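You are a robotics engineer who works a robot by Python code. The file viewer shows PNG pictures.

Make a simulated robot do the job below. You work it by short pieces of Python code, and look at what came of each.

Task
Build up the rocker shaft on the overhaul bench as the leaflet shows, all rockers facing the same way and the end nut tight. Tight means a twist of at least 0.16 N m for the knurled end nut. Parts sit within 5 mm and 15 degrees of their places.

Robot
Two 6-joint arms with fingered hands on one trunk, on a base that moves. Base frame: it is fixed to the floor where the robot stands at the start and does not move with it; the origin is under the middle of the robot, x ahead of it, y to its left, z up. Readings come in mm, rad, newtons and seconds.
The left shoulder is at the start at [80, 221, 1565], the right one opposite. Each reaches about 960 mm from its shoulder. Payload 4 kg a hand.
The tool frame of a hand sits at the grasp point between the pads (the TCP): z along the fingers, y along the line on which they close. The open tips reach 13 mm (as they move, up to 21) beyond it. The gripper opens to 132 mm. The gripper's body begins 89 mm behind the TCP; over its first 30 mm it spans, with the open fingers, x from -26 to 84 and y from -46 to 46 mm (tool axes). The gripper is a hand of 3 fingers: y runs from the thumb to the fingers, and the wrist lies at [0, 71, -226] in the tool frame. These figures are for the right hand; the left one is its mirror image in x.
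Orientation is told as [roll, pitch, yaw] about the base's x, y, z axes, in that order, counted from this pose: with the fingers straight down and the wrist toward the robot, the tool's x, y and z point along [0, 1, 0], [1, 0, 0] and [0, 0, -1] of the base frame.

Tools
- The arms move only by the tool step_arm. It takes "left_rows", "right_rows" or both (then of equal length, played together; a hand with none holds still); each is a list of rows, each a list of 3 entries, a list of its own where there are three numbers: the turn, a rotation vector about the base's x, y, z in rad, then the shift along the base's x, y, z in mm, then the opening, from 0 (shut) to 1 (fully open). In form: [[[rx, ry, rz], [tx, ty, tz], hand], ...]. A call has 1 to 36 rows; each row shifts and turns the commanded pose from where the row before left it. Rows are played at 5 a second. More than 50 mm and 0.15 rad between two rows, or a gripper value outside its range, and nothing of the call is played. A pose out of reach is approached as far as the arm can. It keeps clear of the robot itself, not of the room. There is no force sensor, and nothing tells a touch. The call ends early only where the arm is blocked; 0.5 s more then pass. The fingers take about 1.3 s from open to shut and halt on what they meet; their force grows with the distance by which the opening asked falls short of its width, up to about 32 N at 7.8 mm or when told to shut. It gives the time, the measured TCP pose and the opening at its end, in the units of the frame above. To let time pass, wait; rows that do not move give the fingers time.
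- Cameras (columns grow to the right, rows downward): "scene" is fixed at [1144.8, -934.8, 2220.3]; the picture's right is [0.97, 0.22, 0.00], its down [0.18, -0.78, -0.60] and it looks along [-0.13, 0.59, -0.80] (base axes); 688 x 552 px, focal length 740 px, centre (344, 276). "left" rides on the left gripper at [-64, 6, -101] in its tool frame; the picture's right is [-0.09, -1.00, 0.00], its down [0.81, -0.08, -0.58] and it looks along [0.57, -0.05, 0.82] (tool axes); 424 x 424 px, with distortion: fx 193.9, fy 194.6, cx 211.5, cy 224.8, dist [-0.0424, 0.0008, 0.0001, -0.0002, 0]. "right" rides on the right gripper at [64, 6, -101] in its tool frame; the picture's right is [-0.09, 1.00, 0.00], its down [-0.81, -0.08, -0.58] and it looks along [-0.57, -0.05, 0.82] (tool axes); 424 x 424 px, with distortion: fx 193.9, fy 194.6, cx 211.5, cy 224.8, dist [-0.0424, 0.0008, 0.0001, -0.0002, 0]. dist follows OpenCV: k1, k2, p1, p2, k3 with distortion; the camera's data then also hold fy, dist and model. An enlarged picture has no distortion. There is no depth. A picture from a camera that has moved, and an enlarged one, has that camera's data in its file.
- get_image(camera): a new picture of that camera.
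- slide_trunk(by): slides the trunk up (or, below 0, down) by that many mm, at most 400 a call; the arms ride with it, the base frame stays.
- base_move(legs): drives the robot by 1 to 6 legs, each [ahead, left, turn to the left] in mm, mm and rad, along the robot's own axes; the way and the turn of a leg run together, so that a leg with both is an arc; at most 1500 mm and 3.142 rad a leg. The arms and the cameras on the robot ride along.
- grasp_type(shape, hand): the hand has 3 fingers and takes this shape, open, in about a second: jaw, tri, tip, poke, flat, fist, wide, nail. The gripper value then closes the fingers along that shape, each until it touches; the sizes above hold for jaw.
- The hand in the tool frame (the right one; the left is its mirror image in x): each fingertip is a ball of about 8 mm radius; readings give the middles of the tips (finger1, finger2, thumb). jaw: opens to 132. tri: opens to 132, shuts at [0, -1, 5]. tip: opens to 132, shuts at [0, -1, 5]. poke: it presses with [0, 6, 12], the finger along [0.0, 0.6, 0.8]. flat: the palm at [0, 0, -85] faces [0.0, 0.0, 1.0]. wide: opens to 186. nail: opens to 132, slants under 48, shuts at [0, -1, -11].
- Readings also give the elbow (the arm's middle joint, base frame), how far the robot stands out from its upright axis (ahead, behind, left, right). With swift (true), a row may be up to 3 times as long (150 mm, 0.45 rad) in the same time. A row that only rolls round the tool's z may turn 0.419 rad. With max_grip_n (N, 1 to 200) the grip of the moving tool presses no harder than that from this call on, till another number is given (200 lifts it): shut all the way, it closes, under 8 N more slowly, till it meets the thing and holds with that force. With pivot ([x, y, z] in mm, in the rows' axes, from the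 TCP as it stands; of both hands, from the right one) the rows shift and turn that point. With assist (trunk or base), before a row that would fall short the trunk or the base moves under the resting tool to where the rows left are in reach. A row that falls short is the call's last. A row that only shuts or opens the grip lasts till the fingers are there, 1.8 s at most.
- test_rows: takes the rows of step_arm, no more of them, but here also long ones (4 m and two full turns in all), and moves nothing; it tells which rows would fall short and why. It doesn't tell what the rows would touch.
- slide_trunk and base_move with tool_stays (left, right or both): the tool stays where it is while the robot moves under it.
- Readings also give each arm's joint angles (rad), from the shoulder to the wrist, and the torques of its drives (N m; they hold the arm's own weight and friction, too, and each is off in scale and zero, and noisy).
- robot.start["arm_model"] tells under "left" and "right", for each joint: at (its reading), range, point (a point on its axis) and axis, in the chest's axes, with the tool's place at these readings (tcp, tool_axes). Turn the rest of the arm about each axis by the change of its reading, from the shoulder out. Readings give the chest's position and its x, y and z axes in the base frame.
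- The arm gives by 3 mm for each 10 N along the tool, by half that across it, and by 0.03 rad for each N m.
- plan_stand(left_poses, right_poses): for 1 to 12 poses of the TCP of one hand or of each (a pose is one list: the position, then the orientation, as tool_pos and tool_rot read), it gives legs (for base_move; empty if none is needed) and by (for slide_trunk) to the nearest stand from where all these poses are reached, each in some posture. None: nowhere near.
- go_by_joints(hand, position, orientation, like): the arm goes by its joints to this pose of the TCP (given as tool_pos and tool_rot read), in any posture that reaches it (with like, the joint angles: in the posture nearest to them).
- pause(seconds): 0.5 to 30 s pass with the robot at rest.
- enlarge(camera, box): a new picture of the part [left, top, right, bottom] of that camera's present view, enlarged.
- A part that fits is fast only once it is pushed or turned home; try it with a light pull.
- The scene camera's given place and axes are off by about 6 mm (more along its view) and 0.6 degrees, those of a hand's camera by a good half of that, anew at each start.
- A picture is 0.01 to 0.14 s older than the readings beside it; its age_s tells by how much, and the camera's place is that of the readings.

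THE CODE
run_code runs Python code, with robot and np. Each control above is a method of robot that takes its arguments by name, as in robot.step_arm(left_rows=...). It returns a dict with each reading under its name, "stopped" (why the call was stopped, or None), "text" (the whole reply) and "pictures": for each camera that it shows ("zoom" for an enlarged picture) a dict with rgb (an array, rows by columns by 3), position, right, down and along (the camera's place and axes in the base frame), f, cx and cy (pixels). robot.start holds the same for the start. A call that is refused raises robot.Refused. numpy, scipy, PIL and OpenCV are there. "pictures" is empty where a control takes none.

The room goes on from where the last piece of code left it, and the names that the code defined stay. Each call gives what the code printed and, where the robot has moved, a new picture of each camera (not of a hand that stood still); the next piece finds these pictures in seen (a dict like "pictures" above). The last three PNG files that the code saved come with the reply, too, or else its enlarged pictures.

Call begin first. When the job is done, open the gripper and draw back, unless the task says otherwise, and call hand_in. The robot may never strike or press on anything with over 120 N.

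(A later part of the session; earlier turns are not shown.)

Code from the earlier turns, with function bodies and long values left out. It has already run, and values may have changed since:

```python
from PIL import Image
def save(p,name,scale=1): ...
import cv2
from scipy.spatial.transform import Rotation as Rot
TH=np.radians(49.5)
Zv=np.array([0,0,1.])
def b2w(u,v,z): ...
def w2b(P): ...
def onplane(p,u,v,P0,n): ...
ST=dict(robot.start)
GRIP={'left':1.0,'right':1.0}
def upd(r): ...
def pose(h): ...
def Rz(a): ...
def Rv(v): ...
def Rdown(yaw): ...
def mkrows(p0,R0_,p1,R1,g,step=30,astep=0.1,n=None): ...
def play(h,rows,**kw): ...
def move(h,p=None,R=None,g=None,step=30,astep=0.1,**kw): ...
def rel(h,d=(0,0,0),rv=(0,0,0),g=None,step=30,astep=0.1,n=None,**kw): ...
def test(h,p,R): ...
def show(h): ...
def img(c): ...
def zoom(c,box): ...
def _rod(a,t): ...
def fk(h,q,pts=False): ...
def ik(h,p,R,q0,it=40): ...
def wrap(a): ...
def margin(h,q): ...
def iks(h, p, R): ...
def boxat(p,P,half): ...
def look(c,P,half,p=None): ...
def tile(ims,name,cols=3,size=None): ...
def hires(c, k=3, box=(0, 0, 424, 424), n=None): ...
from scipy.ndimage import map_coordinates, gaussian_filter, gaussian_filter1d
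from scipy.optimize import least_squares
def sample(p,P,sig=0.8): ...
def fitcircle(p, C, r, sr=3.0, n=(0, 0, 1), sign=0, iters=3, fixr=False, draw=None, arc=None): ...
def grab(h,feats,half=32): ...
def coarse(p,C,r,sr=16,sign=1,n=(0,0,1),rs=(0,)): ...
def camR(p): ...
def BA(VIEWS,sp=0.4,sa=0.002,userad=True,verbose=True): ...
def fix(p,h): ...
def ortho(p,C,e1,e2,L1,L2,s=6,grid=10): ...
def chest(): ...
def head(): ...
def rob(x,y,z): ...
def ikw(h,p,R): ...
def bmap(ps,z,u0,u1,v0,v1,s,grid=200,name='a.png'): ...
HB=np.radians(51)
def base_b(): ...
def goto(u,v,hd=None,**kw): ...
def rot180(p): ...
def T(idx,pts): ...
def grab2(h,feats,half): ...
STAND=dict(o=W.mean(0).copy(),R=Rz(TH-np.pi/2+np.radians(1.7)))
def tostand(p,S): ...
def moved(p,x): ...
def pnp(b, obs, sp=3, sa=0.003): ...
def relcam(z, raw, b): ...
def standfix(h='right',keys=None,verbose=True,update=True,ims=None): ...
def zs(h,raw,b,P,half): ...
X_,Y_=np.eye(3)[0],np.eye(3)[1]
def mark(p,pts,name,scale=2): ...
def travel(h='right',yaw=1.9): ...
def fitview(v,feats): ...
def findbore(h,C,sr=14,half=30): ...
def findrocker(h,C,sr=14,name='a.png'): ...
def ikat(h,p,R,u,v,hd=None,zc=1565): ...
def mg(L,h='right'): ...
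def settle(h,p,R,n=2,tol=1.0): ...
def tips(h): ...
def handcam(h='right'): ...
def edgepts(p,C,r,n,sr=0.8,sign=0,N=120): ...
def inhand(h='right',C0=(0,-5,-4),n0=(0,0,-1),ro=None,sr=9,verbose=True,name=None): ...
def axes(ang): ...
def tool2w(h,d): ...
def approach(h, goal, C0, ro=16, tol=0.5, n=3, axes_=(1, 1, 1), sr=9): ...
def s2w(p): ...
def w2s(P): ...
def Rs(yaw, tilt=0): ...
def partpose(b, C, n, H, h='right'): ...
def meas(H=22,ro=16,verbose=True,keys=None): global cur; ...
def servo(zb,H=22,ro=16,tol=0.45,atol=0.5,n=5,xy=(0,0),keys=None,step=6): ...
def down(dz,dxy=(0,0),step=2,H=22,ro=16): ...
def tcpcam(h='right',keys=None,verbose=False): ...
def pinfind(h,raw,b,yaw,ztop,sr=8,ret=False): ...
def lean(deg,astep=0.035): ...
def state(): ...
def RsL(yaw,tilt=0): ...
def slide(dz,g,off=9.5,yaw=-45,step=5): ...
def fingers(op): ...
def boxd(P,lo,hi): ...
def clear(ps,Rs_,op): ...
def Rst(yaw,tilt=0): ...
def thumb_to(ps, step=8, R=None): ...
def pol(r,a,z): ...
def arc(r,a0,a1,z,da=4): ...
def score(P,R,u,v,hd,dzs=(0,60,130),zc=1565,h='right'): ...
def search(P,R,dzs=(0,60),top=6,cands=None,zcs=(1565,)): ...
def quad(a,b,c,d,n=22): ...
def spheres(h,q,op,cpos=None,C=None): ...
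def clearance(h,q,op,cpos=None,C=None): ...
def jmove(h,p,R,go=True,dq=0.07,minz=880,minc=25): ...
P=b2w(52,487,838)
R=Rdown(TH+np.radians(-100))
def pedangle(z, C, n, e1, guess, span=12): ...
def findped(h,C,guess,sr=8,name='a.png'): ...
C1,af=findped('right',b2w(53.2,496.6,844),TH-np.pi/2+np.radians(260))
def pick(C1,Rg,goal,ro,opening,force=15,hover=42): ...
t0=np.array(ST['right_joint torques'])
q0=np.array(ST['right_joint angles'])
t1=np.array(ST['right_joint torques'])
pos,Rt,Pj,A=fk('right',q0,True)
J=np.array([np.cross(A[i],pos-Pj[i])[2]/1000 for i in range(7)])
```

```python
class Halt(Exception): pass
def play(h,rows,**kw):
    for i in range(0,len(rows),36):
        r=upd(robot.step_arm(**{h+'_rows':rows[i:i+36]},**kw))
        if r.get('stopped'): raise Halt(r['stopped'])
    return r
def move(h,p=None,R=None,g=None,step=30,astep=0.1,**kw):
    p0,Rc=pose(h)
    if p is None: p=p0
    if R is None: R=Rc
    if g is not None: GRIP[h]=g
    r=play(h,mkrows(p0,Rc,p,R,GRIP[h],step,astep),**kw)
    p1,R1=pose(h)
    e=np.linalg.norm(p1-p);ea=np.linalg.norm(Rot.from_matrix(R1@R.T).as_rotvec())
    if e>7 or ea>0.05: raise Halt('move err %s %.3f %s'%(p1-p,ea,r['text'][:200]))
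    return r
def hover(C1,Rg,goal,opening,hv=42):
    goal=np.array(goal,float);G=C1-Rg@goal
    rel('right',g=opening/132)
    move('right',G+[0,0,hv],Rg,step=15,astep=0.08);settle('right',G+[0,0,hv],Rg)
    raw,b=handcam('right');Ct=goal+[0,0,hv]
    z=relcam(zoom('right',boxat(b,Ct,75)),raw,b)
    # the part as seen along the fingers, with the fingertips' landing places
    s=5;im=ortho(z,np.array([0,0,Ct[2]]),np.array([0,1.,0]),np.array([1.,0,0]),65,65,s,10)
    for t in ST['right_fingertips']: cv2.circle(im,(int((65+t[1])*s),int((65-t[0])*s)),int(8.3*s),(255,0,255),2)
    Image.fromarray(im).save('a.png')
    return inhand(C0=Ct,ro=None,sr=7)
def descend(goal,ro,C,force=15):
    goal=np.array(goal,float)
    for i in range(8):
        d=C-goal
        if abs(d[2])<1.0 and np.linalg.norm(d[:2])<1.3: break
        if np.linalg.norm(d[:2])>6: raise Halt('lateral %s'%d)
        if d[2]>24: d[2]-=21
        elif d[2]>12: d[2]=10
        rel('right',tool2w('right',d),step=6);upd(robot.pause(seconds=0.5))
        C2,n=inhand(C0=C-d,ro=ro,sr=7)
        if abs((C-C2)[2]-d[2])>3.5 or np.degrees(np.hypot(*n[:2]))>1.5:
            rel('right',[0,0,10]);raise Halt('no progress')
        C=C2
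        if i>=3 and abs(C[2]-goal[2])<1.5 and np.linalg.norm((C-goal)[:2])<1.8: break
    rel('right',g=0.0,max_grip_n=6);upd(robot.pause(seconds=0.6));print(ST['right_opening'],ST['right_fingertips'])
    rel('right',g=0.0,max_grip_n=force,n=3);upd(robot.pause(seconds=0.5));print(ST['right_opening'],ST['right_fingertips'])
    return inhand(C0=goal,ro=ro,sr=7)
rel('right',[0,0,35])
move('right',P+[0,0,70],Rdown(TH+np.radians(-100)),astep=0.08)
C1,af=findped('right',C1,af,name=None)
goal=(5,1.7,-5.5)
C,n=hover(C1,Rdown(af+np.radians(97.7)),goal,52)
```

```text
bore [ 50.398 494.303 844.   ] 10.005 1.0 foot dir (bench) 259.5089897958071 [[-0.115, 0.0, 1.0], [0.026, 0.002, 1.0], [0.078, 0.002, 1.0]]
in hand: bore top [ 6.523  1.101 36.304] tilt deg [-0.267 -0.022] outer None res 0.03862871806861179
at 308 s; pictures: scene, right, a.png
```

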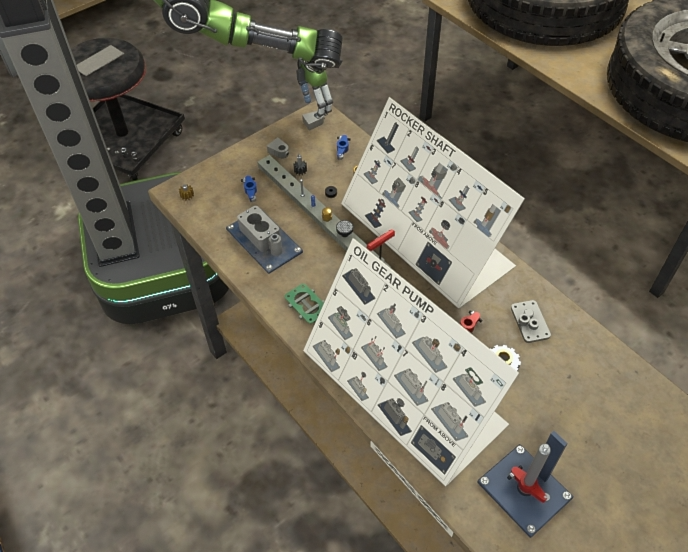

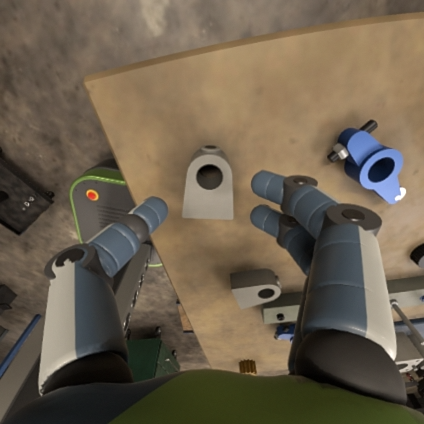

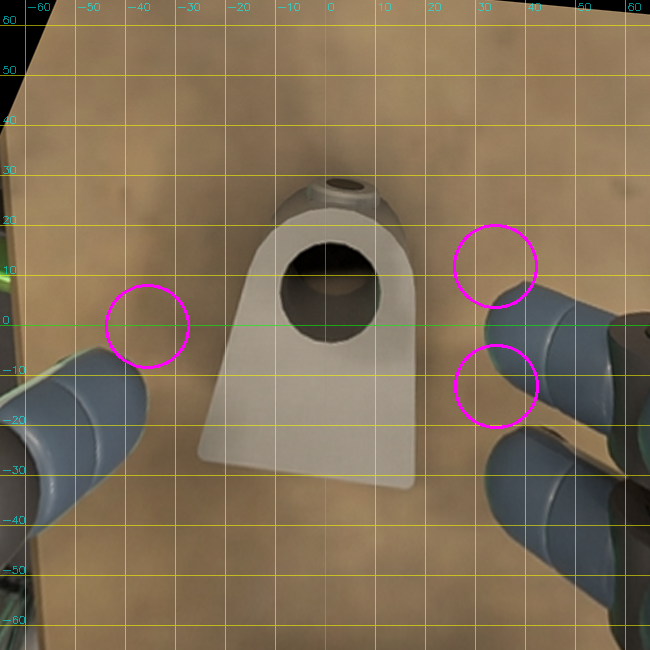

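```python
goal=(7,1.7,-5.5)
cur=descend(goal,None,C,force=18)
rel('right',[0,0,24],step=6);rel('right',[0,0,30],step=15);upd(robot.pause(seconds=0.5));print(ST['right_opening'],ST['right_fingertips'])
cur=inhand(C0=cur[0],ro=None,sr=4)
def pedhand():
    raw,b=handcam('right');z=relcam(zoom('right',boxat(b,cur[0]+[-10,0,0],36)),raw,b)
    n=cur[1];e1=np.array([-1.,0,0]);e1-=n*(e1@n);e1/=np.linalg.norm(e1)
    a,o=pedangle(z,cur[0],n,e1,PEDA[0]);PEDA[0]=a
    return np.cos(a)*e1+np.sin(a)*np.cross(n,e1),a,o
PEDA=[np.radians(-7.7)]
f,a,o=pedhand();print(f,np.degrees(a),o)
save(zoom('right',[110,110,330,330]),'a.png',2)
```

```text
in hand: bore top [ 6.802  2.974 15.747] tilt deg [-0.319  0.046] outer None res 0.039223322410400385
in hand: bore top [6.628 1.516 5.013] tilt deg [-0.349  0.071] outer None res 0.03955267962190945
in hand: bore top [ 6.539  1.415 -4.991] tilt deg [-0.357  0.109] outer None res 0.03920152088061357
33.7 [[12.2, 25.1, 5.5], [-12.2, 25.6, 5.4], [-0.6, -24.1, 2.9]]
33.0 [[11.5, 24.0, 4.5], [-12.1, 25.3, 5.6], [0.2, -23.0, 3.2]]
in hand: bore top [ 5.883  2.667 -5.983] tilt deg [-0.833  1.439] outer None res 0.03941704755697195
33.0 [[11.5, 24.0, 4.5], [-12.1, 25.3, 5.6], [0.2, -23.0, 3.2]]
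in hand: bore top [ 5.889  2.451 -6.053] tilt deg [-0.586  1.16 ] outer None res 0.03940643077648609
[-0.992 -0.126  0.008] -7.24244828665044 [[0.068 0.    1.   ]
 [0.087 0.002 1.   ]
 [0.119 0.002 1.   ]]
at 320 s; pictures: scene, right, a.png
```

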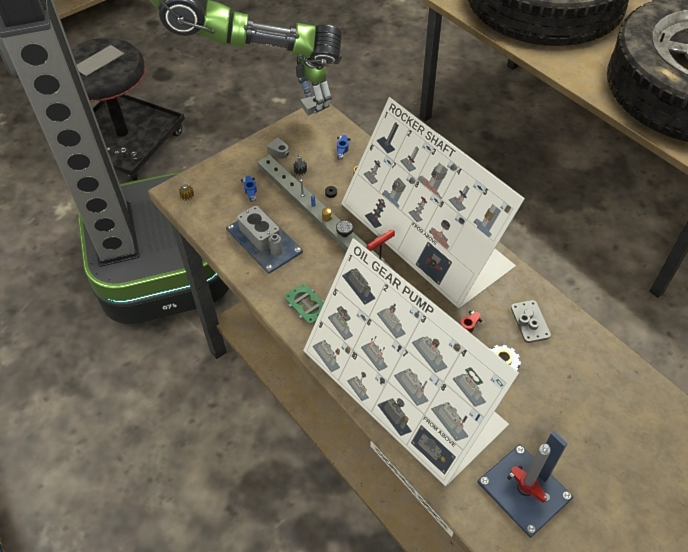

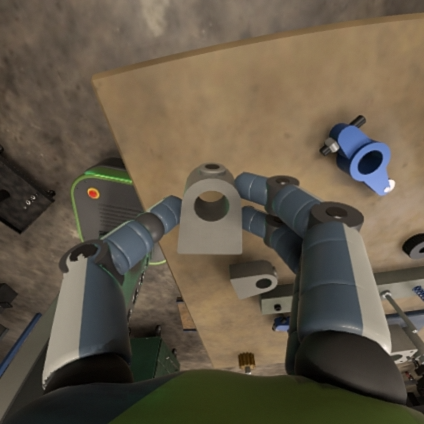

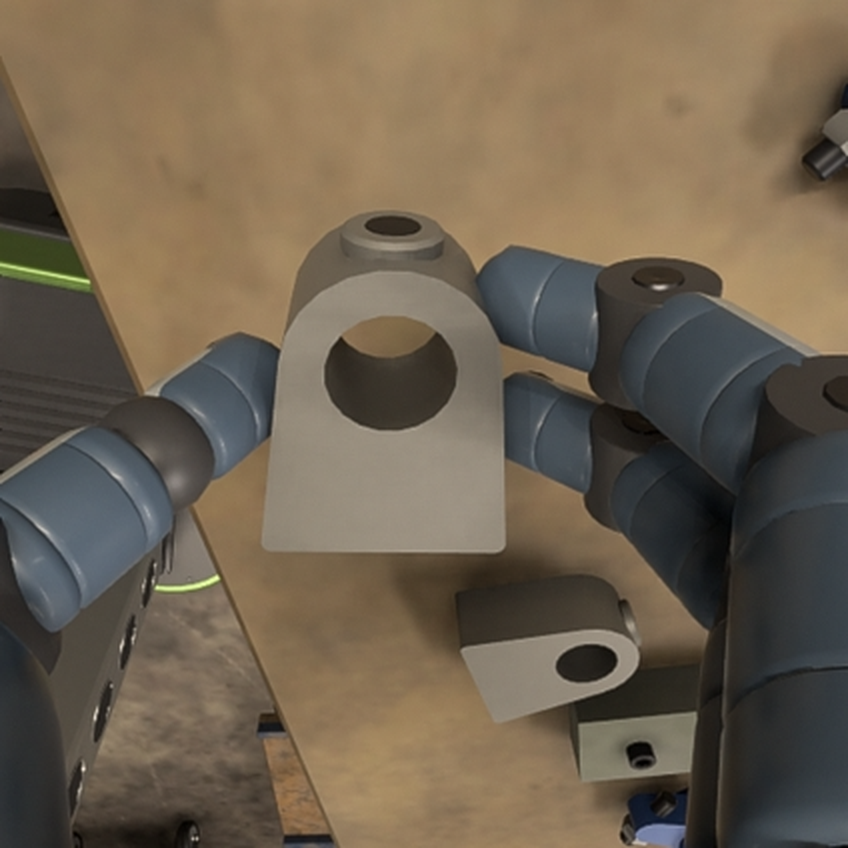

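```python
rel('right',[0,0,40],step=15)
ok=jmove('right',rob(490,-260,1140),Rdown(head()+1.9),dq=0.06)
upd(robot.pause(seconds=0.5));cur=inhand(C0=cur[0],ro=None,sr=4)
if ok:
    goto(-410,70,HB)
    goto(-410,-335)
    goto(-150,-375)
    goto(300,-400,HB)
    goto(930,-450,HB)
    cur=inhand(C0=cur[0],ro=None,sr=4);f,a,o=pedhand();print(np.degrees(a))
```

```text
jmove rows 54 clear leaflet 169 stand 1003 lowest 921 q1 [-0.06  0.14  0.    2.05 -0.71 -1.88 -2.17]
in hand: bore top [ 5.6    1.518 -5.824] tilt deg [-0.782 -0.365] outer None res 0.03937346721732027
base (array([-415.558,   70.51 ]), np.float64(51.56620156177409))
base (array([-405.757, -336.686]), np.float64(51.45161000274793))
base (array([-157.148, -376.325]), np.float64(51.394314223234844))
base (array([ 302.126, -395.164]), np.float64(51.45161000274793))
base (array([ 926.678, -451.694]), np.float64(51.33701844372176))
in hand: bore top [ 5.596  1.529 -5.801] tilt deg [-0.376 -0.09 ] outer None res 0.038543618368301225
-7.2125007228790645
at 350 s; pictures: scene, right, left, 916_zoom.png, 923_zoom.png, 925_zoom.png
```

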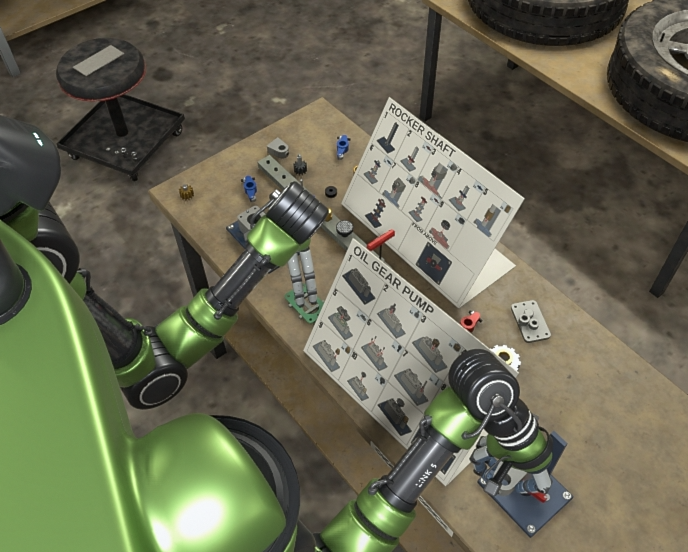

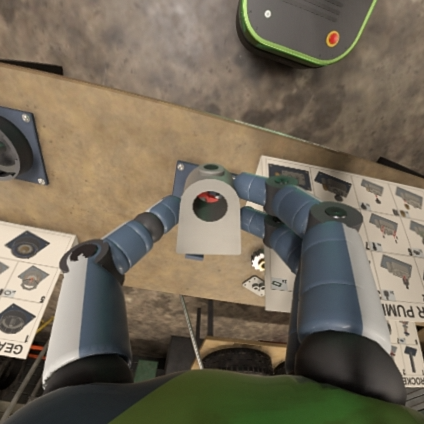

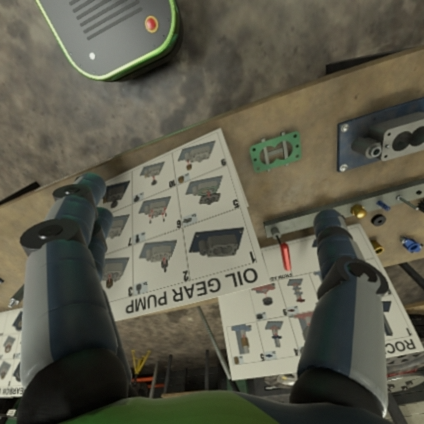

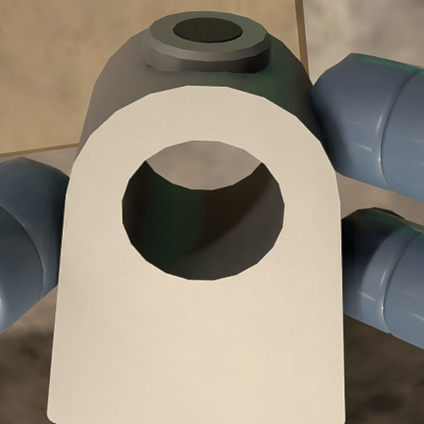

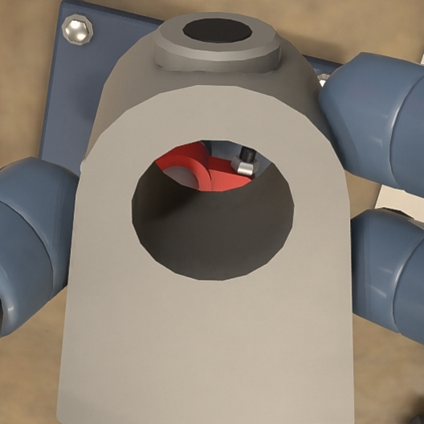

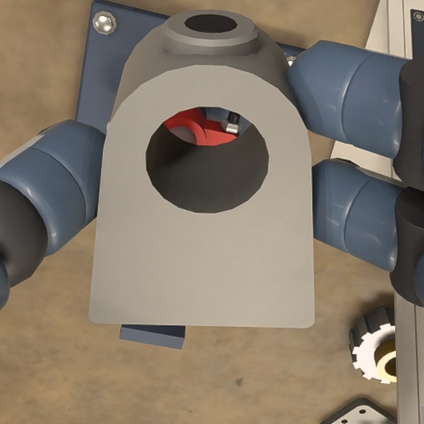

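```python
for z,t in[(230,0),(150,0),(150,18),(150,36),(100,36),(50,36)]:
    R=Rs(97.2,t);p=s2w([0,5.6,z])-R@np.array([0,1.5,5.5]);L=ikw('right',p,R)
    print(z,t,round(margin('right',L[0]),2),np.round(clearance('right',L[0],46),1))
move('right',s2w([0,5.6,250]),Rs(97.2));upd(robot.pause(seconds=0.5))
WK=['wFR','wFL','wBR','wBL']
raw,b=standfix(keys=WK)
def pedyaw(Rt):
    f,a,o=pedhand();fs=Rt@f;return np.degrees(np.arctan2(-fs[0],fs[1]))
bot,ax,pt,Rt=servo(200,H=24,ro=None,tol=0.9,n=3,keys=WK);print('yaw',pedyaw(Rt))
```

```text
230 0 0.29 [  55.2   34.  1055.5]
150 0 0.47 [ 48.7  11.2 975.5]
150 18 0.65 [ 49.5  11.1 971.8]
150 36 0.92 [ 52.6  10.9 968.4]
100 36 1.03 [ 50.1  10.9 918.4]
50 36 1.09 [ 53.2   8.9 868.4]
pnp ['wFR', 'wFL', 'wBL', 'wBR'] [ 0.962 -0.843  0.881] [ 0.398  0.027 -1.768] res 0.007
bottom [ -1.086  -0.96  230.1  ] tilt [0.281 0.467] | tcp cam [ -0.169   4.911 248.299] tcp read [  1.221   5.689 249.058] | hand [ 5.541  1.515 -5.787] [-0.35  -0.133]
bottom [  1.218   0.253 201.119] tilt [-0.312 -0.05 ] | tcp cam [  1.942   5.96  219.38 ] tcp read [  2.878   5.224 220.458] | hand [ 5.535  1.513 -5.793] [-0.419 -0.146]
bottom [ -0.016  -0.306 199.912] tilt [-0.261 -0.142] | tcp cam [  0.727   5.36  218.187] tcp read [  0.349   4.859 217.658] | hand [ 5.528  1.511 -5.782] [-0.367 -0.166]
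yaw -0.0824744405732822
at 355 s; pictures: scene, right, 956_zoom.png, 958_zoom.png, 960_zoom.png
```

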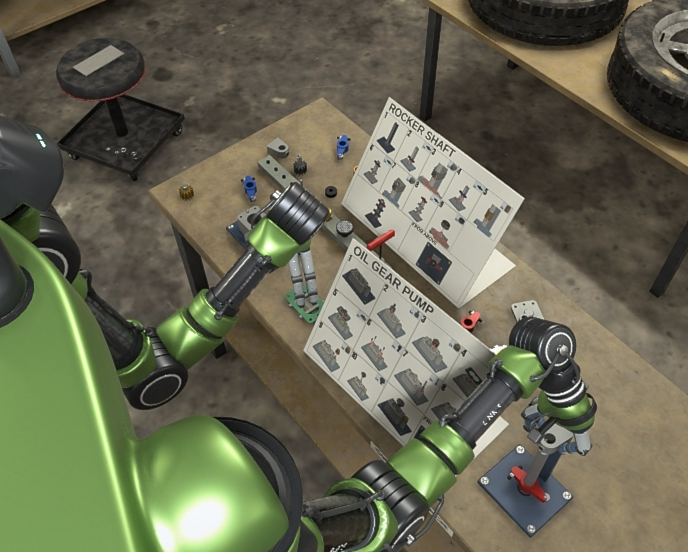

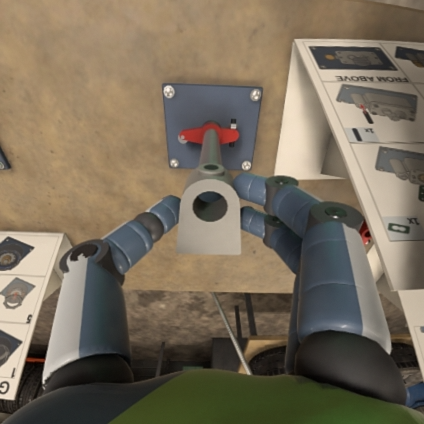

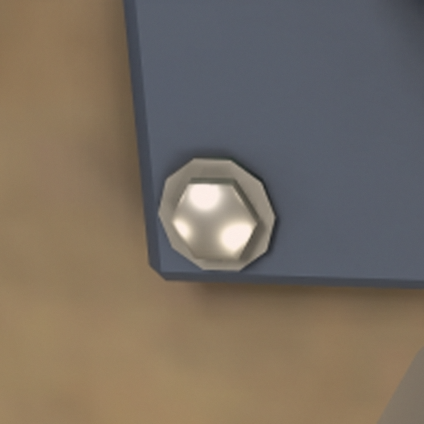

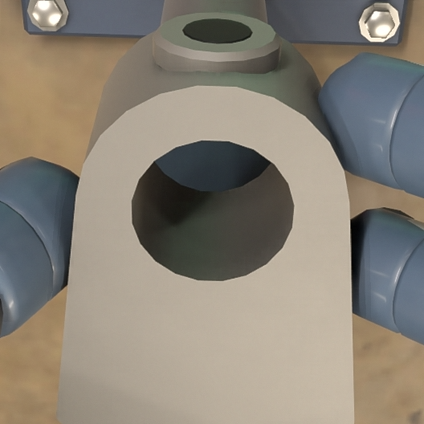

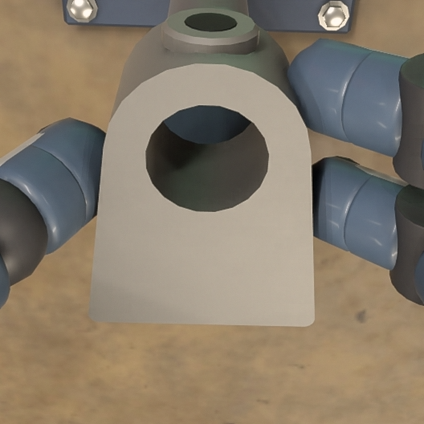

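```python
def thread(H,ro,steps=(3,3,4,5,5),first=185):
    bot,ax,pt,Rt=servo(first,H=H,ro=ro,tol=0.7,n=4,keys=WK)
    if np.linalg.norm(bot[:2])>1.2: raise Halt('off centre')
    for dz in steps:
        z0=cur[0][2];c=-bot[:2]*0.6 if np.linalg.norm(bot[:2])>0.6 else (0,0)
        b2,ax,pt,Rt=down(dz,c,H=H,ro=ro)
        if abs(cur[0][2]-z0)>1.5 or (bot[2]-b2[2])<dz-2.2:
            rel('right',[0,0,3]);raise Halt('no progress')
        bot=b2
    return bot,ax,pt,Rt
bot,ax,pt,Rt=thread(24,None,steps=(3,3,4,5));print('yaw',pedyaw(Rt))
```

```text
bottom [ -0.013  -0.303 199.909] tilt [-0.279 -0.14 ] | tcp cam [  0.722   5.362 218.188] tcp read [  0.349   4.859 217.658] | hand [ 5.526  1.512 -5.779] [-0.37  -0.149]
bottom [  0.541   0.555 185.454] tilt [-0.27  -0.043] | tcp cam [  1.277   6.255 203.721] tcp read [  1.953   6.534 204.358] | hand [ 5.522  1.513 -5.787] [-0.446 -0.118]
bottom [ -0.197  -0.427 185.197] tilt [-0.326 -0.074] | tcp cam [  0.534   5.23  203.508] tcp read [  0.412   4.781 202.458] | hand [ 5.491  1.521 -5.744] [-0.422 -0.121]
bottom [ -0.114   0.882 183.031] tilt [-0.261 -0.14 ] | tcp cam [  0.639   6.532 201.325] tcp read [  0.205   6.155 202.558] | hand [ 5.506  1.523 -5.765] [-0.402 -0.142]
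bottom [ -0.201   0.007 179.846] tilt [-0.391  0.02 ] | tcp cam [  0.5     5.695 198.132] tcp read [  1.548   6.08  198.758] | hand [ 5.484  1.521 -5.768] [-0.514 -0.04 ]
bottom [ -0.139  -0.001 175.866] tilt [-0.518  0.29 ] | tcp cam [  0.404   5.726 194.15 ] tcp read [  0.427   4.922 194.358] | hand [ 5.425  1.404 -5.767] [-0.781  0.012]
bottom [ -0.218  -0.012 170.245] tilt [-0.42  -0.034] | tcp cam [  0.438   5.484 188.556] tcp read [  1.113   5.345 188.658] | hand [ 5.321  1.462 -5.742] [-0.462 -0.064]
yaw -0.027488075308235927
at 363 s; pictures: scene, right, 1020_zoom.png, 1022_zoom.png, 1024_zoom.png
```

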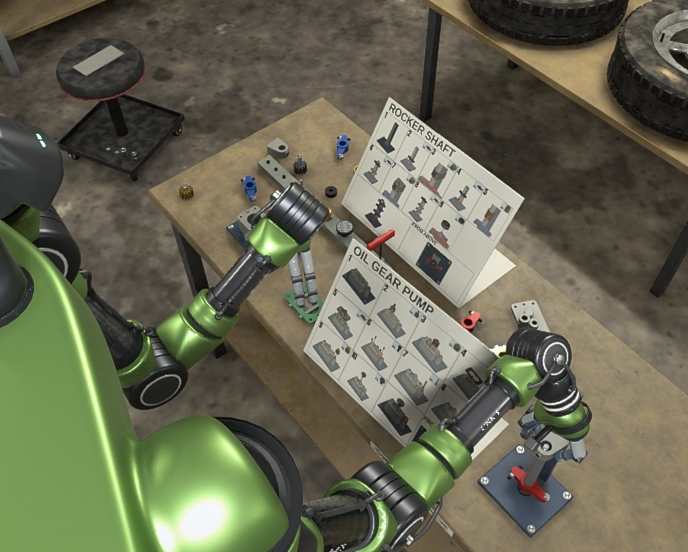

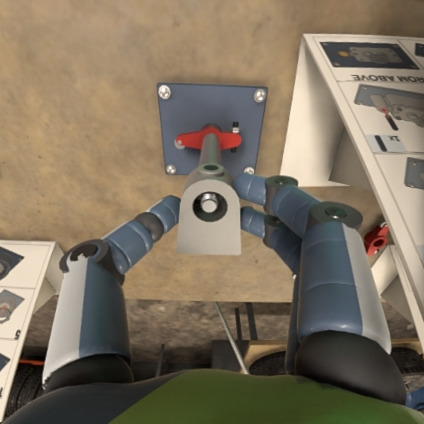

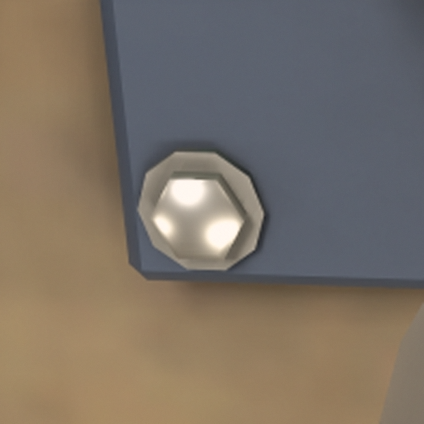

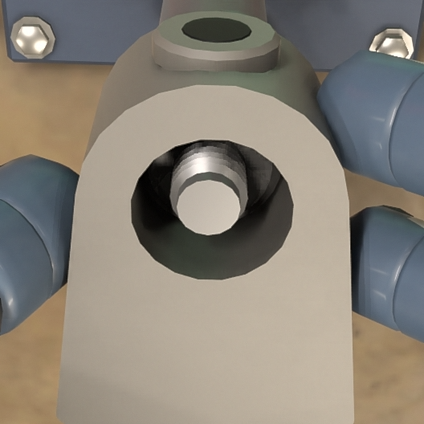

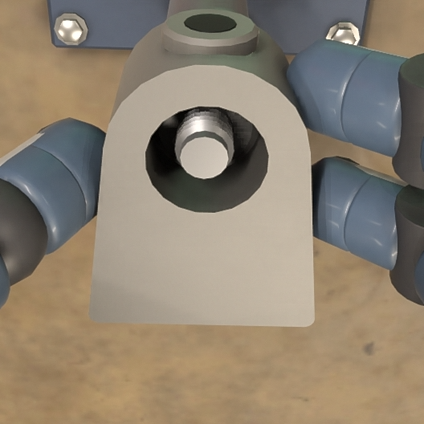

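```python
for dz in(3.5,4):
    z0=cur[0][2];bot,ax,pt,Rt=down(dz,H=24,ro=None)
    if abs(cur[0][2]-z0)>1.5: raise Halt('slip')
GP=np.array([0,1.5,5.8]);GXY=(pt+Rt@GP)[:2].copy()-bot[:2];print(GXY)
def bossfind(h,raw,b,zc,sr=5):
    P=np.array([0,-19.8,zc]);z=zs(h,raw,b,P,14)
    C,r=coarse(z,P,4,sr,n=(0,-1,0),rs=(-.4,0,.4));C,r,rms,fr=fitcircle(z,C,r,0.8,n=(0,-1,0),sign=1)
    print('boss',C,round(r,2),fr);return C[2]
raw,b,g,Rt=state();zb0=bossfind('right',raw,b,bot[2]+12)
rel('right',[0,0,-22],step=4);upd(robot.pause(seconds=0.5))
rel('right',g=0,max_grip_n=13,n=2)
raw,b,g,Rt=state();zb=bossfind('right',raw,b,g[2])
for d in(12,12):
    raw,b,g,Rt=lean(d);zb=bossfind('right',raw,b,g[2])
save(zoom('right',[120,110,310,300]),'a.png',2)
```

```text
bottom [ -0.03   -0.125 167.664] tilt [-0.347  0.478] | tcp cam [  0.503   5.584 185.841] tcp read [  1.704   6.205 186.058] | hand [ 5.335  1.314 -5.874] [-0.967 -0.148]
bottom [ -0.218   0.055 163.538] tilt [-0.33   0.167] | tcp cam [  0.238   5.687 181.709] tcp read [  1.347   5.533 183.158] | hand [ 5.406  1.233 -5.875] [-0.59  -0.171]
[-0.989  5.49 ]
grip centre [ -1.267   5.537 175.884] read [ -0.094   5.383 177.345] lean 0.6 y axis [-0.992 -0.124 -0.009] open 32.6 [[11.2, 22.3, 4.7], [-11.2, 23.9, 4.1], [0.4, -23.4, 4.1]]
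boss [ -0.303 -19.8   178.241] 4.28 1.0
grip centre [ -1.437   5.294 153.484] read [ -0.561   5.007 154.445] lean 0.6 y axis [-0.992 -0.124 -0.009] open 32.0 [[11.2, 22.3, 4.7], [-11.2, 23.9, 4.1], [0.4, -23.4, 4.1]]
boss [ -0.325 -19.8   155.623] 4.26 1.0
grip centre [ -1.272   4.657 153.648] read [ -0.185   4.056 153.681] lean 12.1 y axis [-0.992 -0.123 -0.005] open 32.0 [[11.2, 22.3, 4.7], [-11.2, 23.9, 4.1], [0.4, -23.4, 4.1]]
boss [ -0.151 -19.8   153.384] 4.13 1.0
grip centre [ -1.245   4.391 153.714] read [  0.34    4.971 152.759] lean 24.1 y axis [-0.992 -0.123 -0.003] open 32.0 [[11.2, 22.3, 4.7], [-11.2, 23.9, 4.1], [0.4, -23.4, 4.1]]
boss [ -0.043 -19.8   152.768] 4.16 0.9444444444444444
at 373 s; pictures: scene, right, a.png
```

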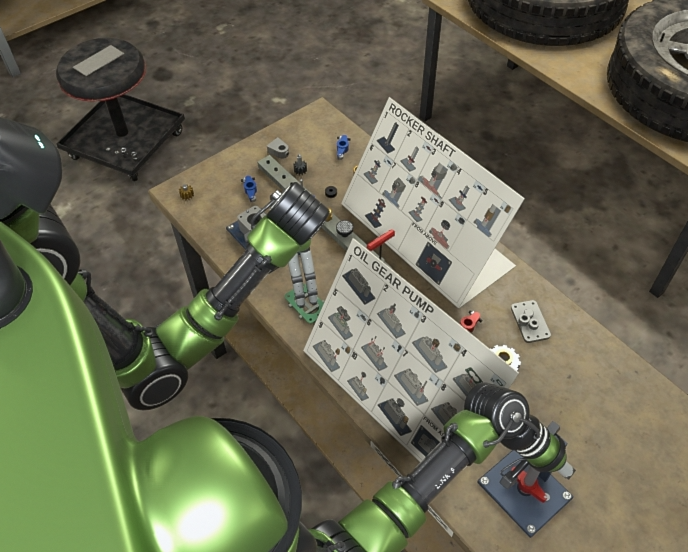

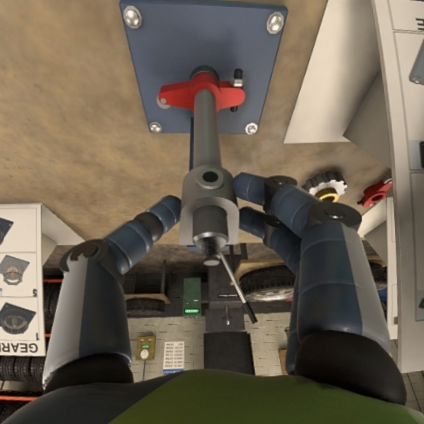

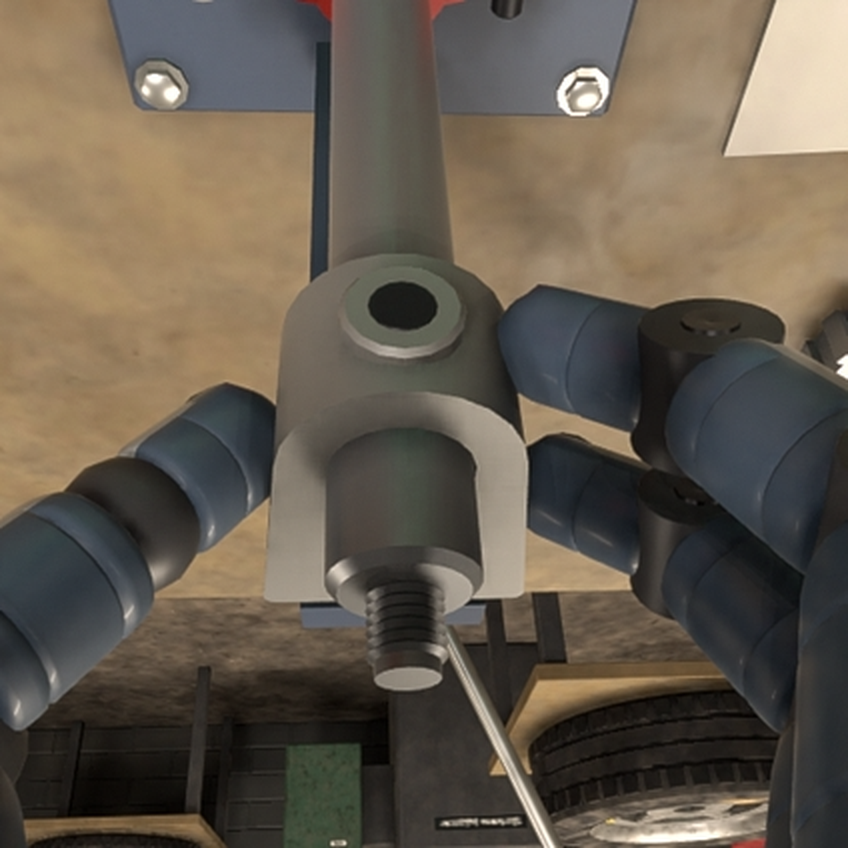

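```python
raw,b,g,Rt=lean(11);zb=bossfind('right',raw,b,g[2]);off0=zb-g[2]
def slidep(dz,g):
    c=np.clip((np.array([-1.2,4.6])-g[:2])*0.6,-1.0,1.0)
    rel('right',STAND['R']@np.array([c[0],c[1],-dz]),step=5);upd(robot.pause(seconds=0.5))
    raw,b,g,Rt=state();zb=bossfind('right',raw,b,g[2]+off0)
    if abs(zb-g[2]-off0)>3: raise Halt('slip')
    return g,zb
for dz in(30,35,25):
    g,zb=slidep(dz,g)
save(zoom('right',[120,110,310,300]),'a.png',2)
```

```text
grip centre [ -1.197   4.151 153.629] read [ -0.805   4.371 153.528] lean 35.3 y axis [-0.993 -0.121 -0.002] open 31.9 [[11.2, 22.3, 4.7], [-11.2, 23.9, 4.1], [0.4, -23.4, 4.1]]
boss [  0.088 -19.8   152.382] 4.2 1.0
grip centre [ -0.524   4.365 123.235] read [ -0.03    3.566 123.918] lean 35.2 y axis [-0.992 -0.123  0.001] open 31.9 [[11.2, 22.3, 4.7], [-11.2, 23.9, 4.1], [0.4, -23.4, 4.1]]
boss [  0.725 -19.8   122.218] 4.2 1.0
grip centre [-1.205  4.065 88.193] read [-0.529  5.479 88.522] lean 35.2 y axis [-0.993 -0.121 -0.002] open 31.9 [[11.2, 22.3, 4.7], [-11.2, 23.9, 4.1], [0.4, -23.4, 4.1]]
boss [  0.172 -19.8    87.086] 4.21 1.0
grip centre [-0.619  4.165 63.383] read [-1.151  4.338 64.822] lean 35.2 y axis [-0.993 -0.122 -0.001] open 32.0 [[11.2, 22.3, 4.7], [-11.2, 23.9, 4.1], [0.4, -23.4, 4.1]]
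boss [  0.42  -19.8    62.241] 4.2 1.0
at 382 s; pictures: scene, right, a.png
```

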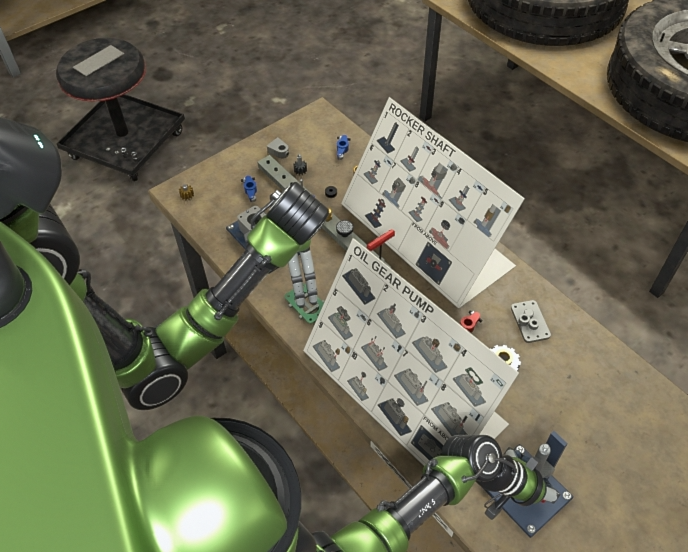

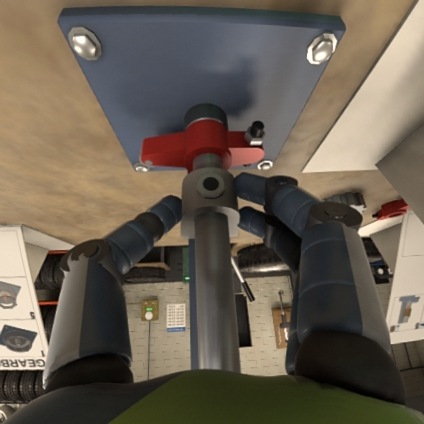

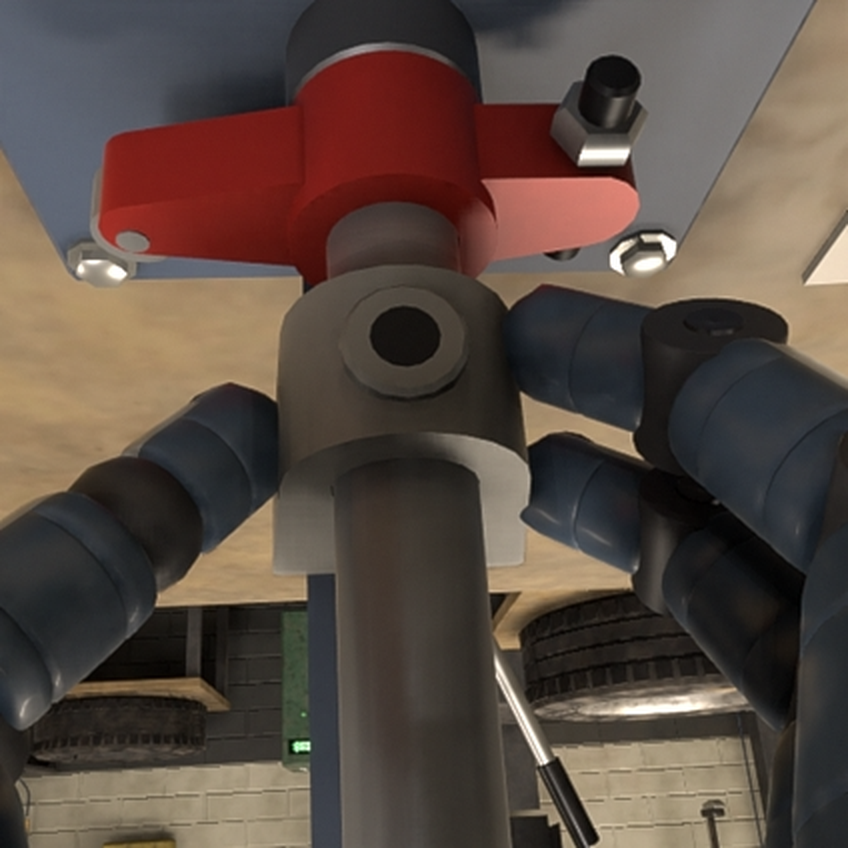

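```python
rel('right',[0,0,-13],step=3);upd(robot.pause(seconds=0.5))
i1=zoom('right',[120,110,310,300])
rel('right',g=0.37);upd(robot.pause(seconds=0.5));print(ST['right_opening'])
i2=zoom('right',[120,110,310,300])
rel('right',tool2w('right',[0,0,-70]),step=8)
def inspect(pins=(),boss=()):
    p=w2s(pose('right')[0])
    if p[2]<200: rel('right',STAND['R']@np.array([10,-25,200-p[2]]),step=20)
    move('right',s2w([45,-70,240]),Rs(110,10),g=0.8);upd(robot.pause(seconds=0.5))
    raw,b=standfix()
    for zt in pins: pinfind('right',raw,b,0,zt)
    for zc in boss: bossfind('right',raw,b,zc)
    z=zs('right',raw,b,[0,0,105],110);return z
z=inspect([34],[46]);tile([i1,i2,rot180(z)],'a.png',3)
```

```text
48.5
pnp ['wFR', 'wFL', 'wBL', 'wBR', 'stud'] [ 0.169 -0.066 -0.202] [ 1.352 -1.938 -2.154] res 0.009
pin: yaw 2.5 top z 34.3 | at given z: yaw 2.7 r 39.9 | size 2.45 fit 1.00
boss [  0.681 -19.8    47.695] 4.35 1.0
at 391 s; pictures: scene, right, a.png
```

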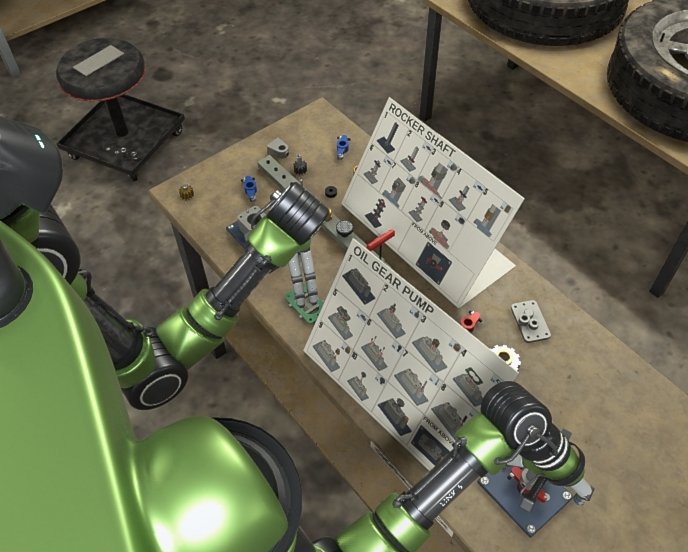

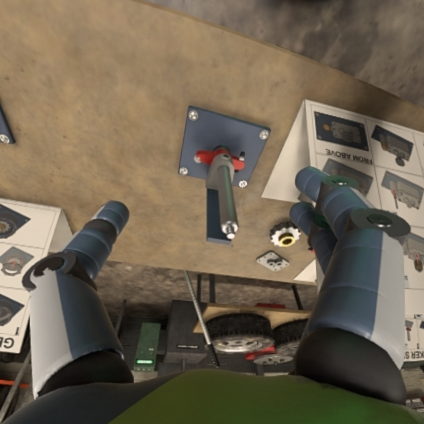

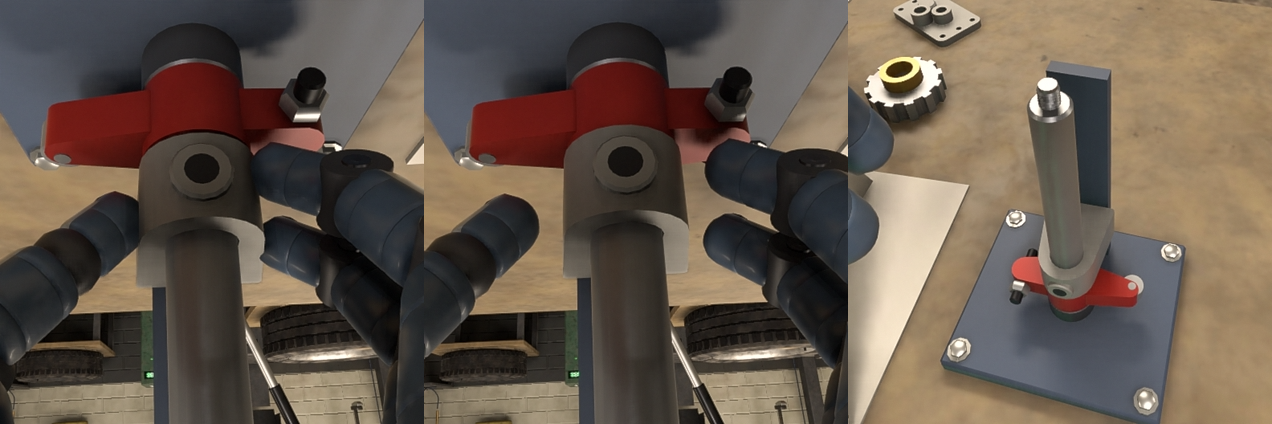

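```python
def leave():
    move('right',pose('right')[0]+[0,0,1140-pose('right')[0][2]]);travel(yaw=2.1)
leave()
goto(40,-385,HB)
move('right',b2w(156,195,960),Rdown(TH+np.radians(135)));upd(robot.pause(seconds=0.5))
C1,ang,z=findrocker('right',b2w(156.5,202.3,842),8,name='b.png')
goal=(0,1.8,-5.0);Rg=Rdown(ang-np.radians(2)-np.pi/2)
print([[round(margin('right',q),2) for q in ikw('right',C1+[0,0,dz],Rg)] for dz in(0,60,200)])
C,n=hover(C1,Rg,goal,42)
```

```text
base (array([  41.991, -396.537]), np.float64(51.62349734128718))
bore [156.065 202.854 842.   ] 10.018 0.04 1.0 pin 39.83 2.44 1.0 heading(bench) -24.44610271574377
[[np.float64(0.86), np.float64(0.39)], [np.float64(0.83), np.float64(0.29)], [np.float64(0.61), np.float64(0.19)]]
in hand: bore top [ 0.706  1.305 37.489] tilt deg [-0.346 -0.388] outer None res 0.03930812347988066
at 407 s; pictures: scene, right, left, b.png, a.png
```

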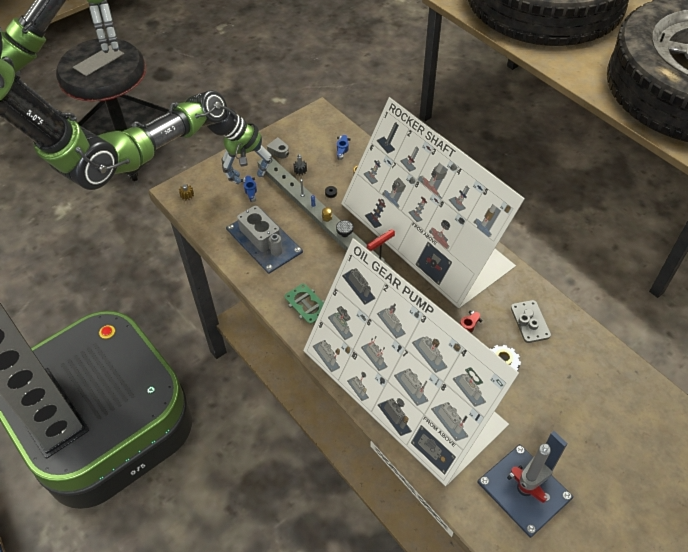

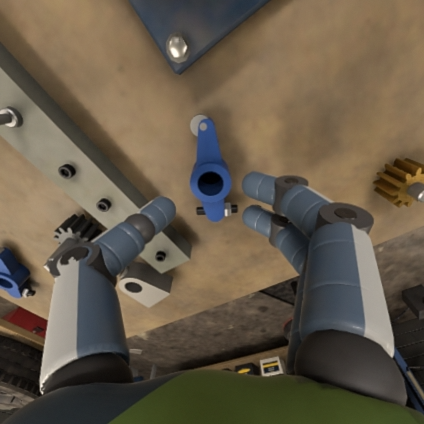

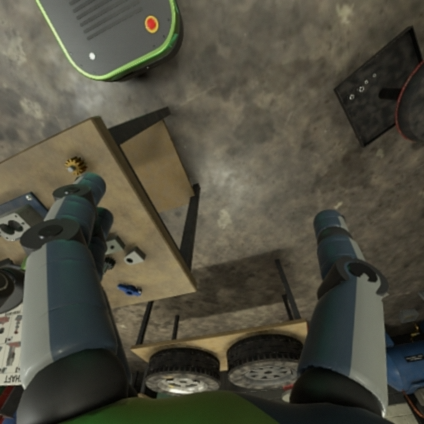

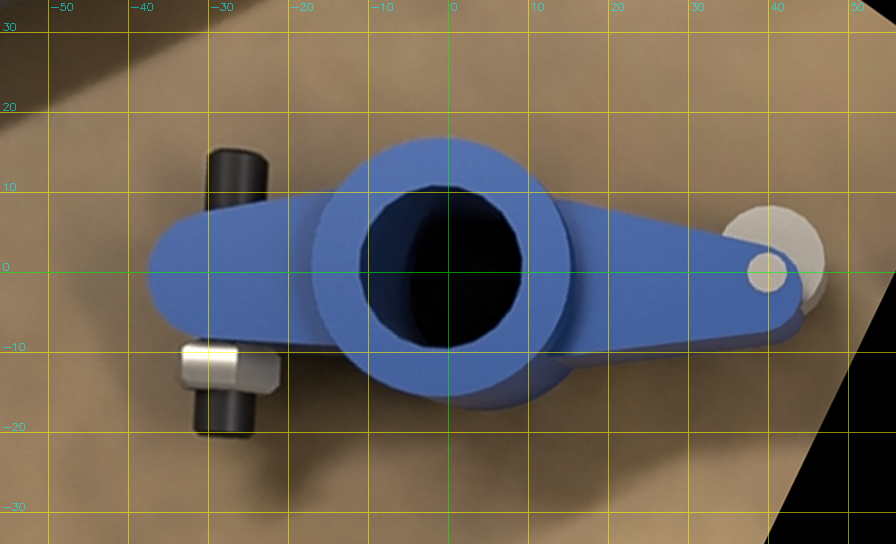

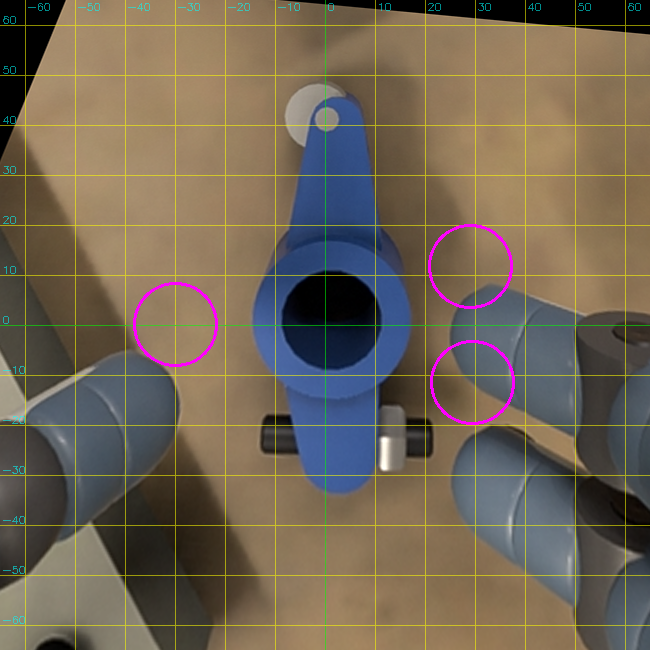

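```python
cur=descend(goal,16,C,force=15)
rel('right',[0,0,24],step=6);rel('right',[0,0,60],step=15);upd(robot.pause(seconds=0.5));print(ST['right_opening'],ST['right_fingertips'])
c2=inhand(C0=cur[0],ro=16,sr=4)
if np.linalg.norm(c2[0]-cur[0])>2.5: raise Halt('slipped')
cur=c2
leave()
goto(1020,-440,HB)
move('right',s2w([0,0,250]),Rs(135));upd(robot.pause(seconds=0.5))
WK=['wFR','wFL','wBR']
raw,b=standfix(keys=WK)
bot,ax,pt,Rt=servo(200,tol=0.9,n=3,keys=WK)
```

```text
in hand: bore top [-0.081  1.766 17.676] tilt deg [-0.325 -0.542] outer 15.93549249872912 res 0.01991625885027659
in hand: bore top [-1.138  2.381  7.174] tilt deg [-0.235 -0.373] outer 15.936755212835651 res 0.019358331740010115
in hand: bore top [ 0.392  1.669 -2.943] tilt deg [-0.266 -0.323] outer 15.940914859543309 res 0.020040137019371684
in hand: bore top [ 0.36   1.261 -4.806] tilt deg [-0.229 -0.339] outer 15.940692970929673 res 0.02006918494335963
24.5 [[11.9, 19.8, 5.1], [-12.3, 20.8, 4.9], [0.5, -22.1, 3.8]]
24.4 [[11.9, 19.8, 5.1], [-11.4, 19.0, 4.9], [-0.7, -21.0, 3.0]]
in hand: bore top [ 0.437  1.747 -5.625] tilt deg [-0.168  1.618] outer 15.938698128486754 res 0.020193365616387737
24.8 [[11.6, 18.4, 4.9], [-11.4, 19.0, 4.9], [-0.7, -21.0, 3.0]]
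in hand: bore top [ 0.462  1.538 -5.865] tilt deg [-0.475  1.322] outer 15.915426210765583 res 0.02004256929538517
base (array([1036.545, -438.211]), np.float64(50.477581751025525))
pnp ['wFR', 'wFL', 'wBR'] [-1.914  1.267  0.132] [ 0.104  0.196 -1.226] res 0.002
bottom [ -1.173   0.243 232.165] tilt [-0.05  -0.308] | tcp cam [ -0.844   1.179 248.773] tcp read [ -0.432   3.009 247.979] | hand [ 0.514  1.006 -5.387] [0.311 0.419]
bottom [  0.816  -0.197 200.271] tilt [ 0.111 -0.357] | tcp cam [  1.203   0.687 216.909] tcp read [  0.883   2.013 216.879] | hand [ 0.477  0.985 -5.358] [0.281 0.39 ]
at 433 s; pictures: scene, right, left, 1196_zoom.png, 1197_zoom.png, 1199_zoom.png
```

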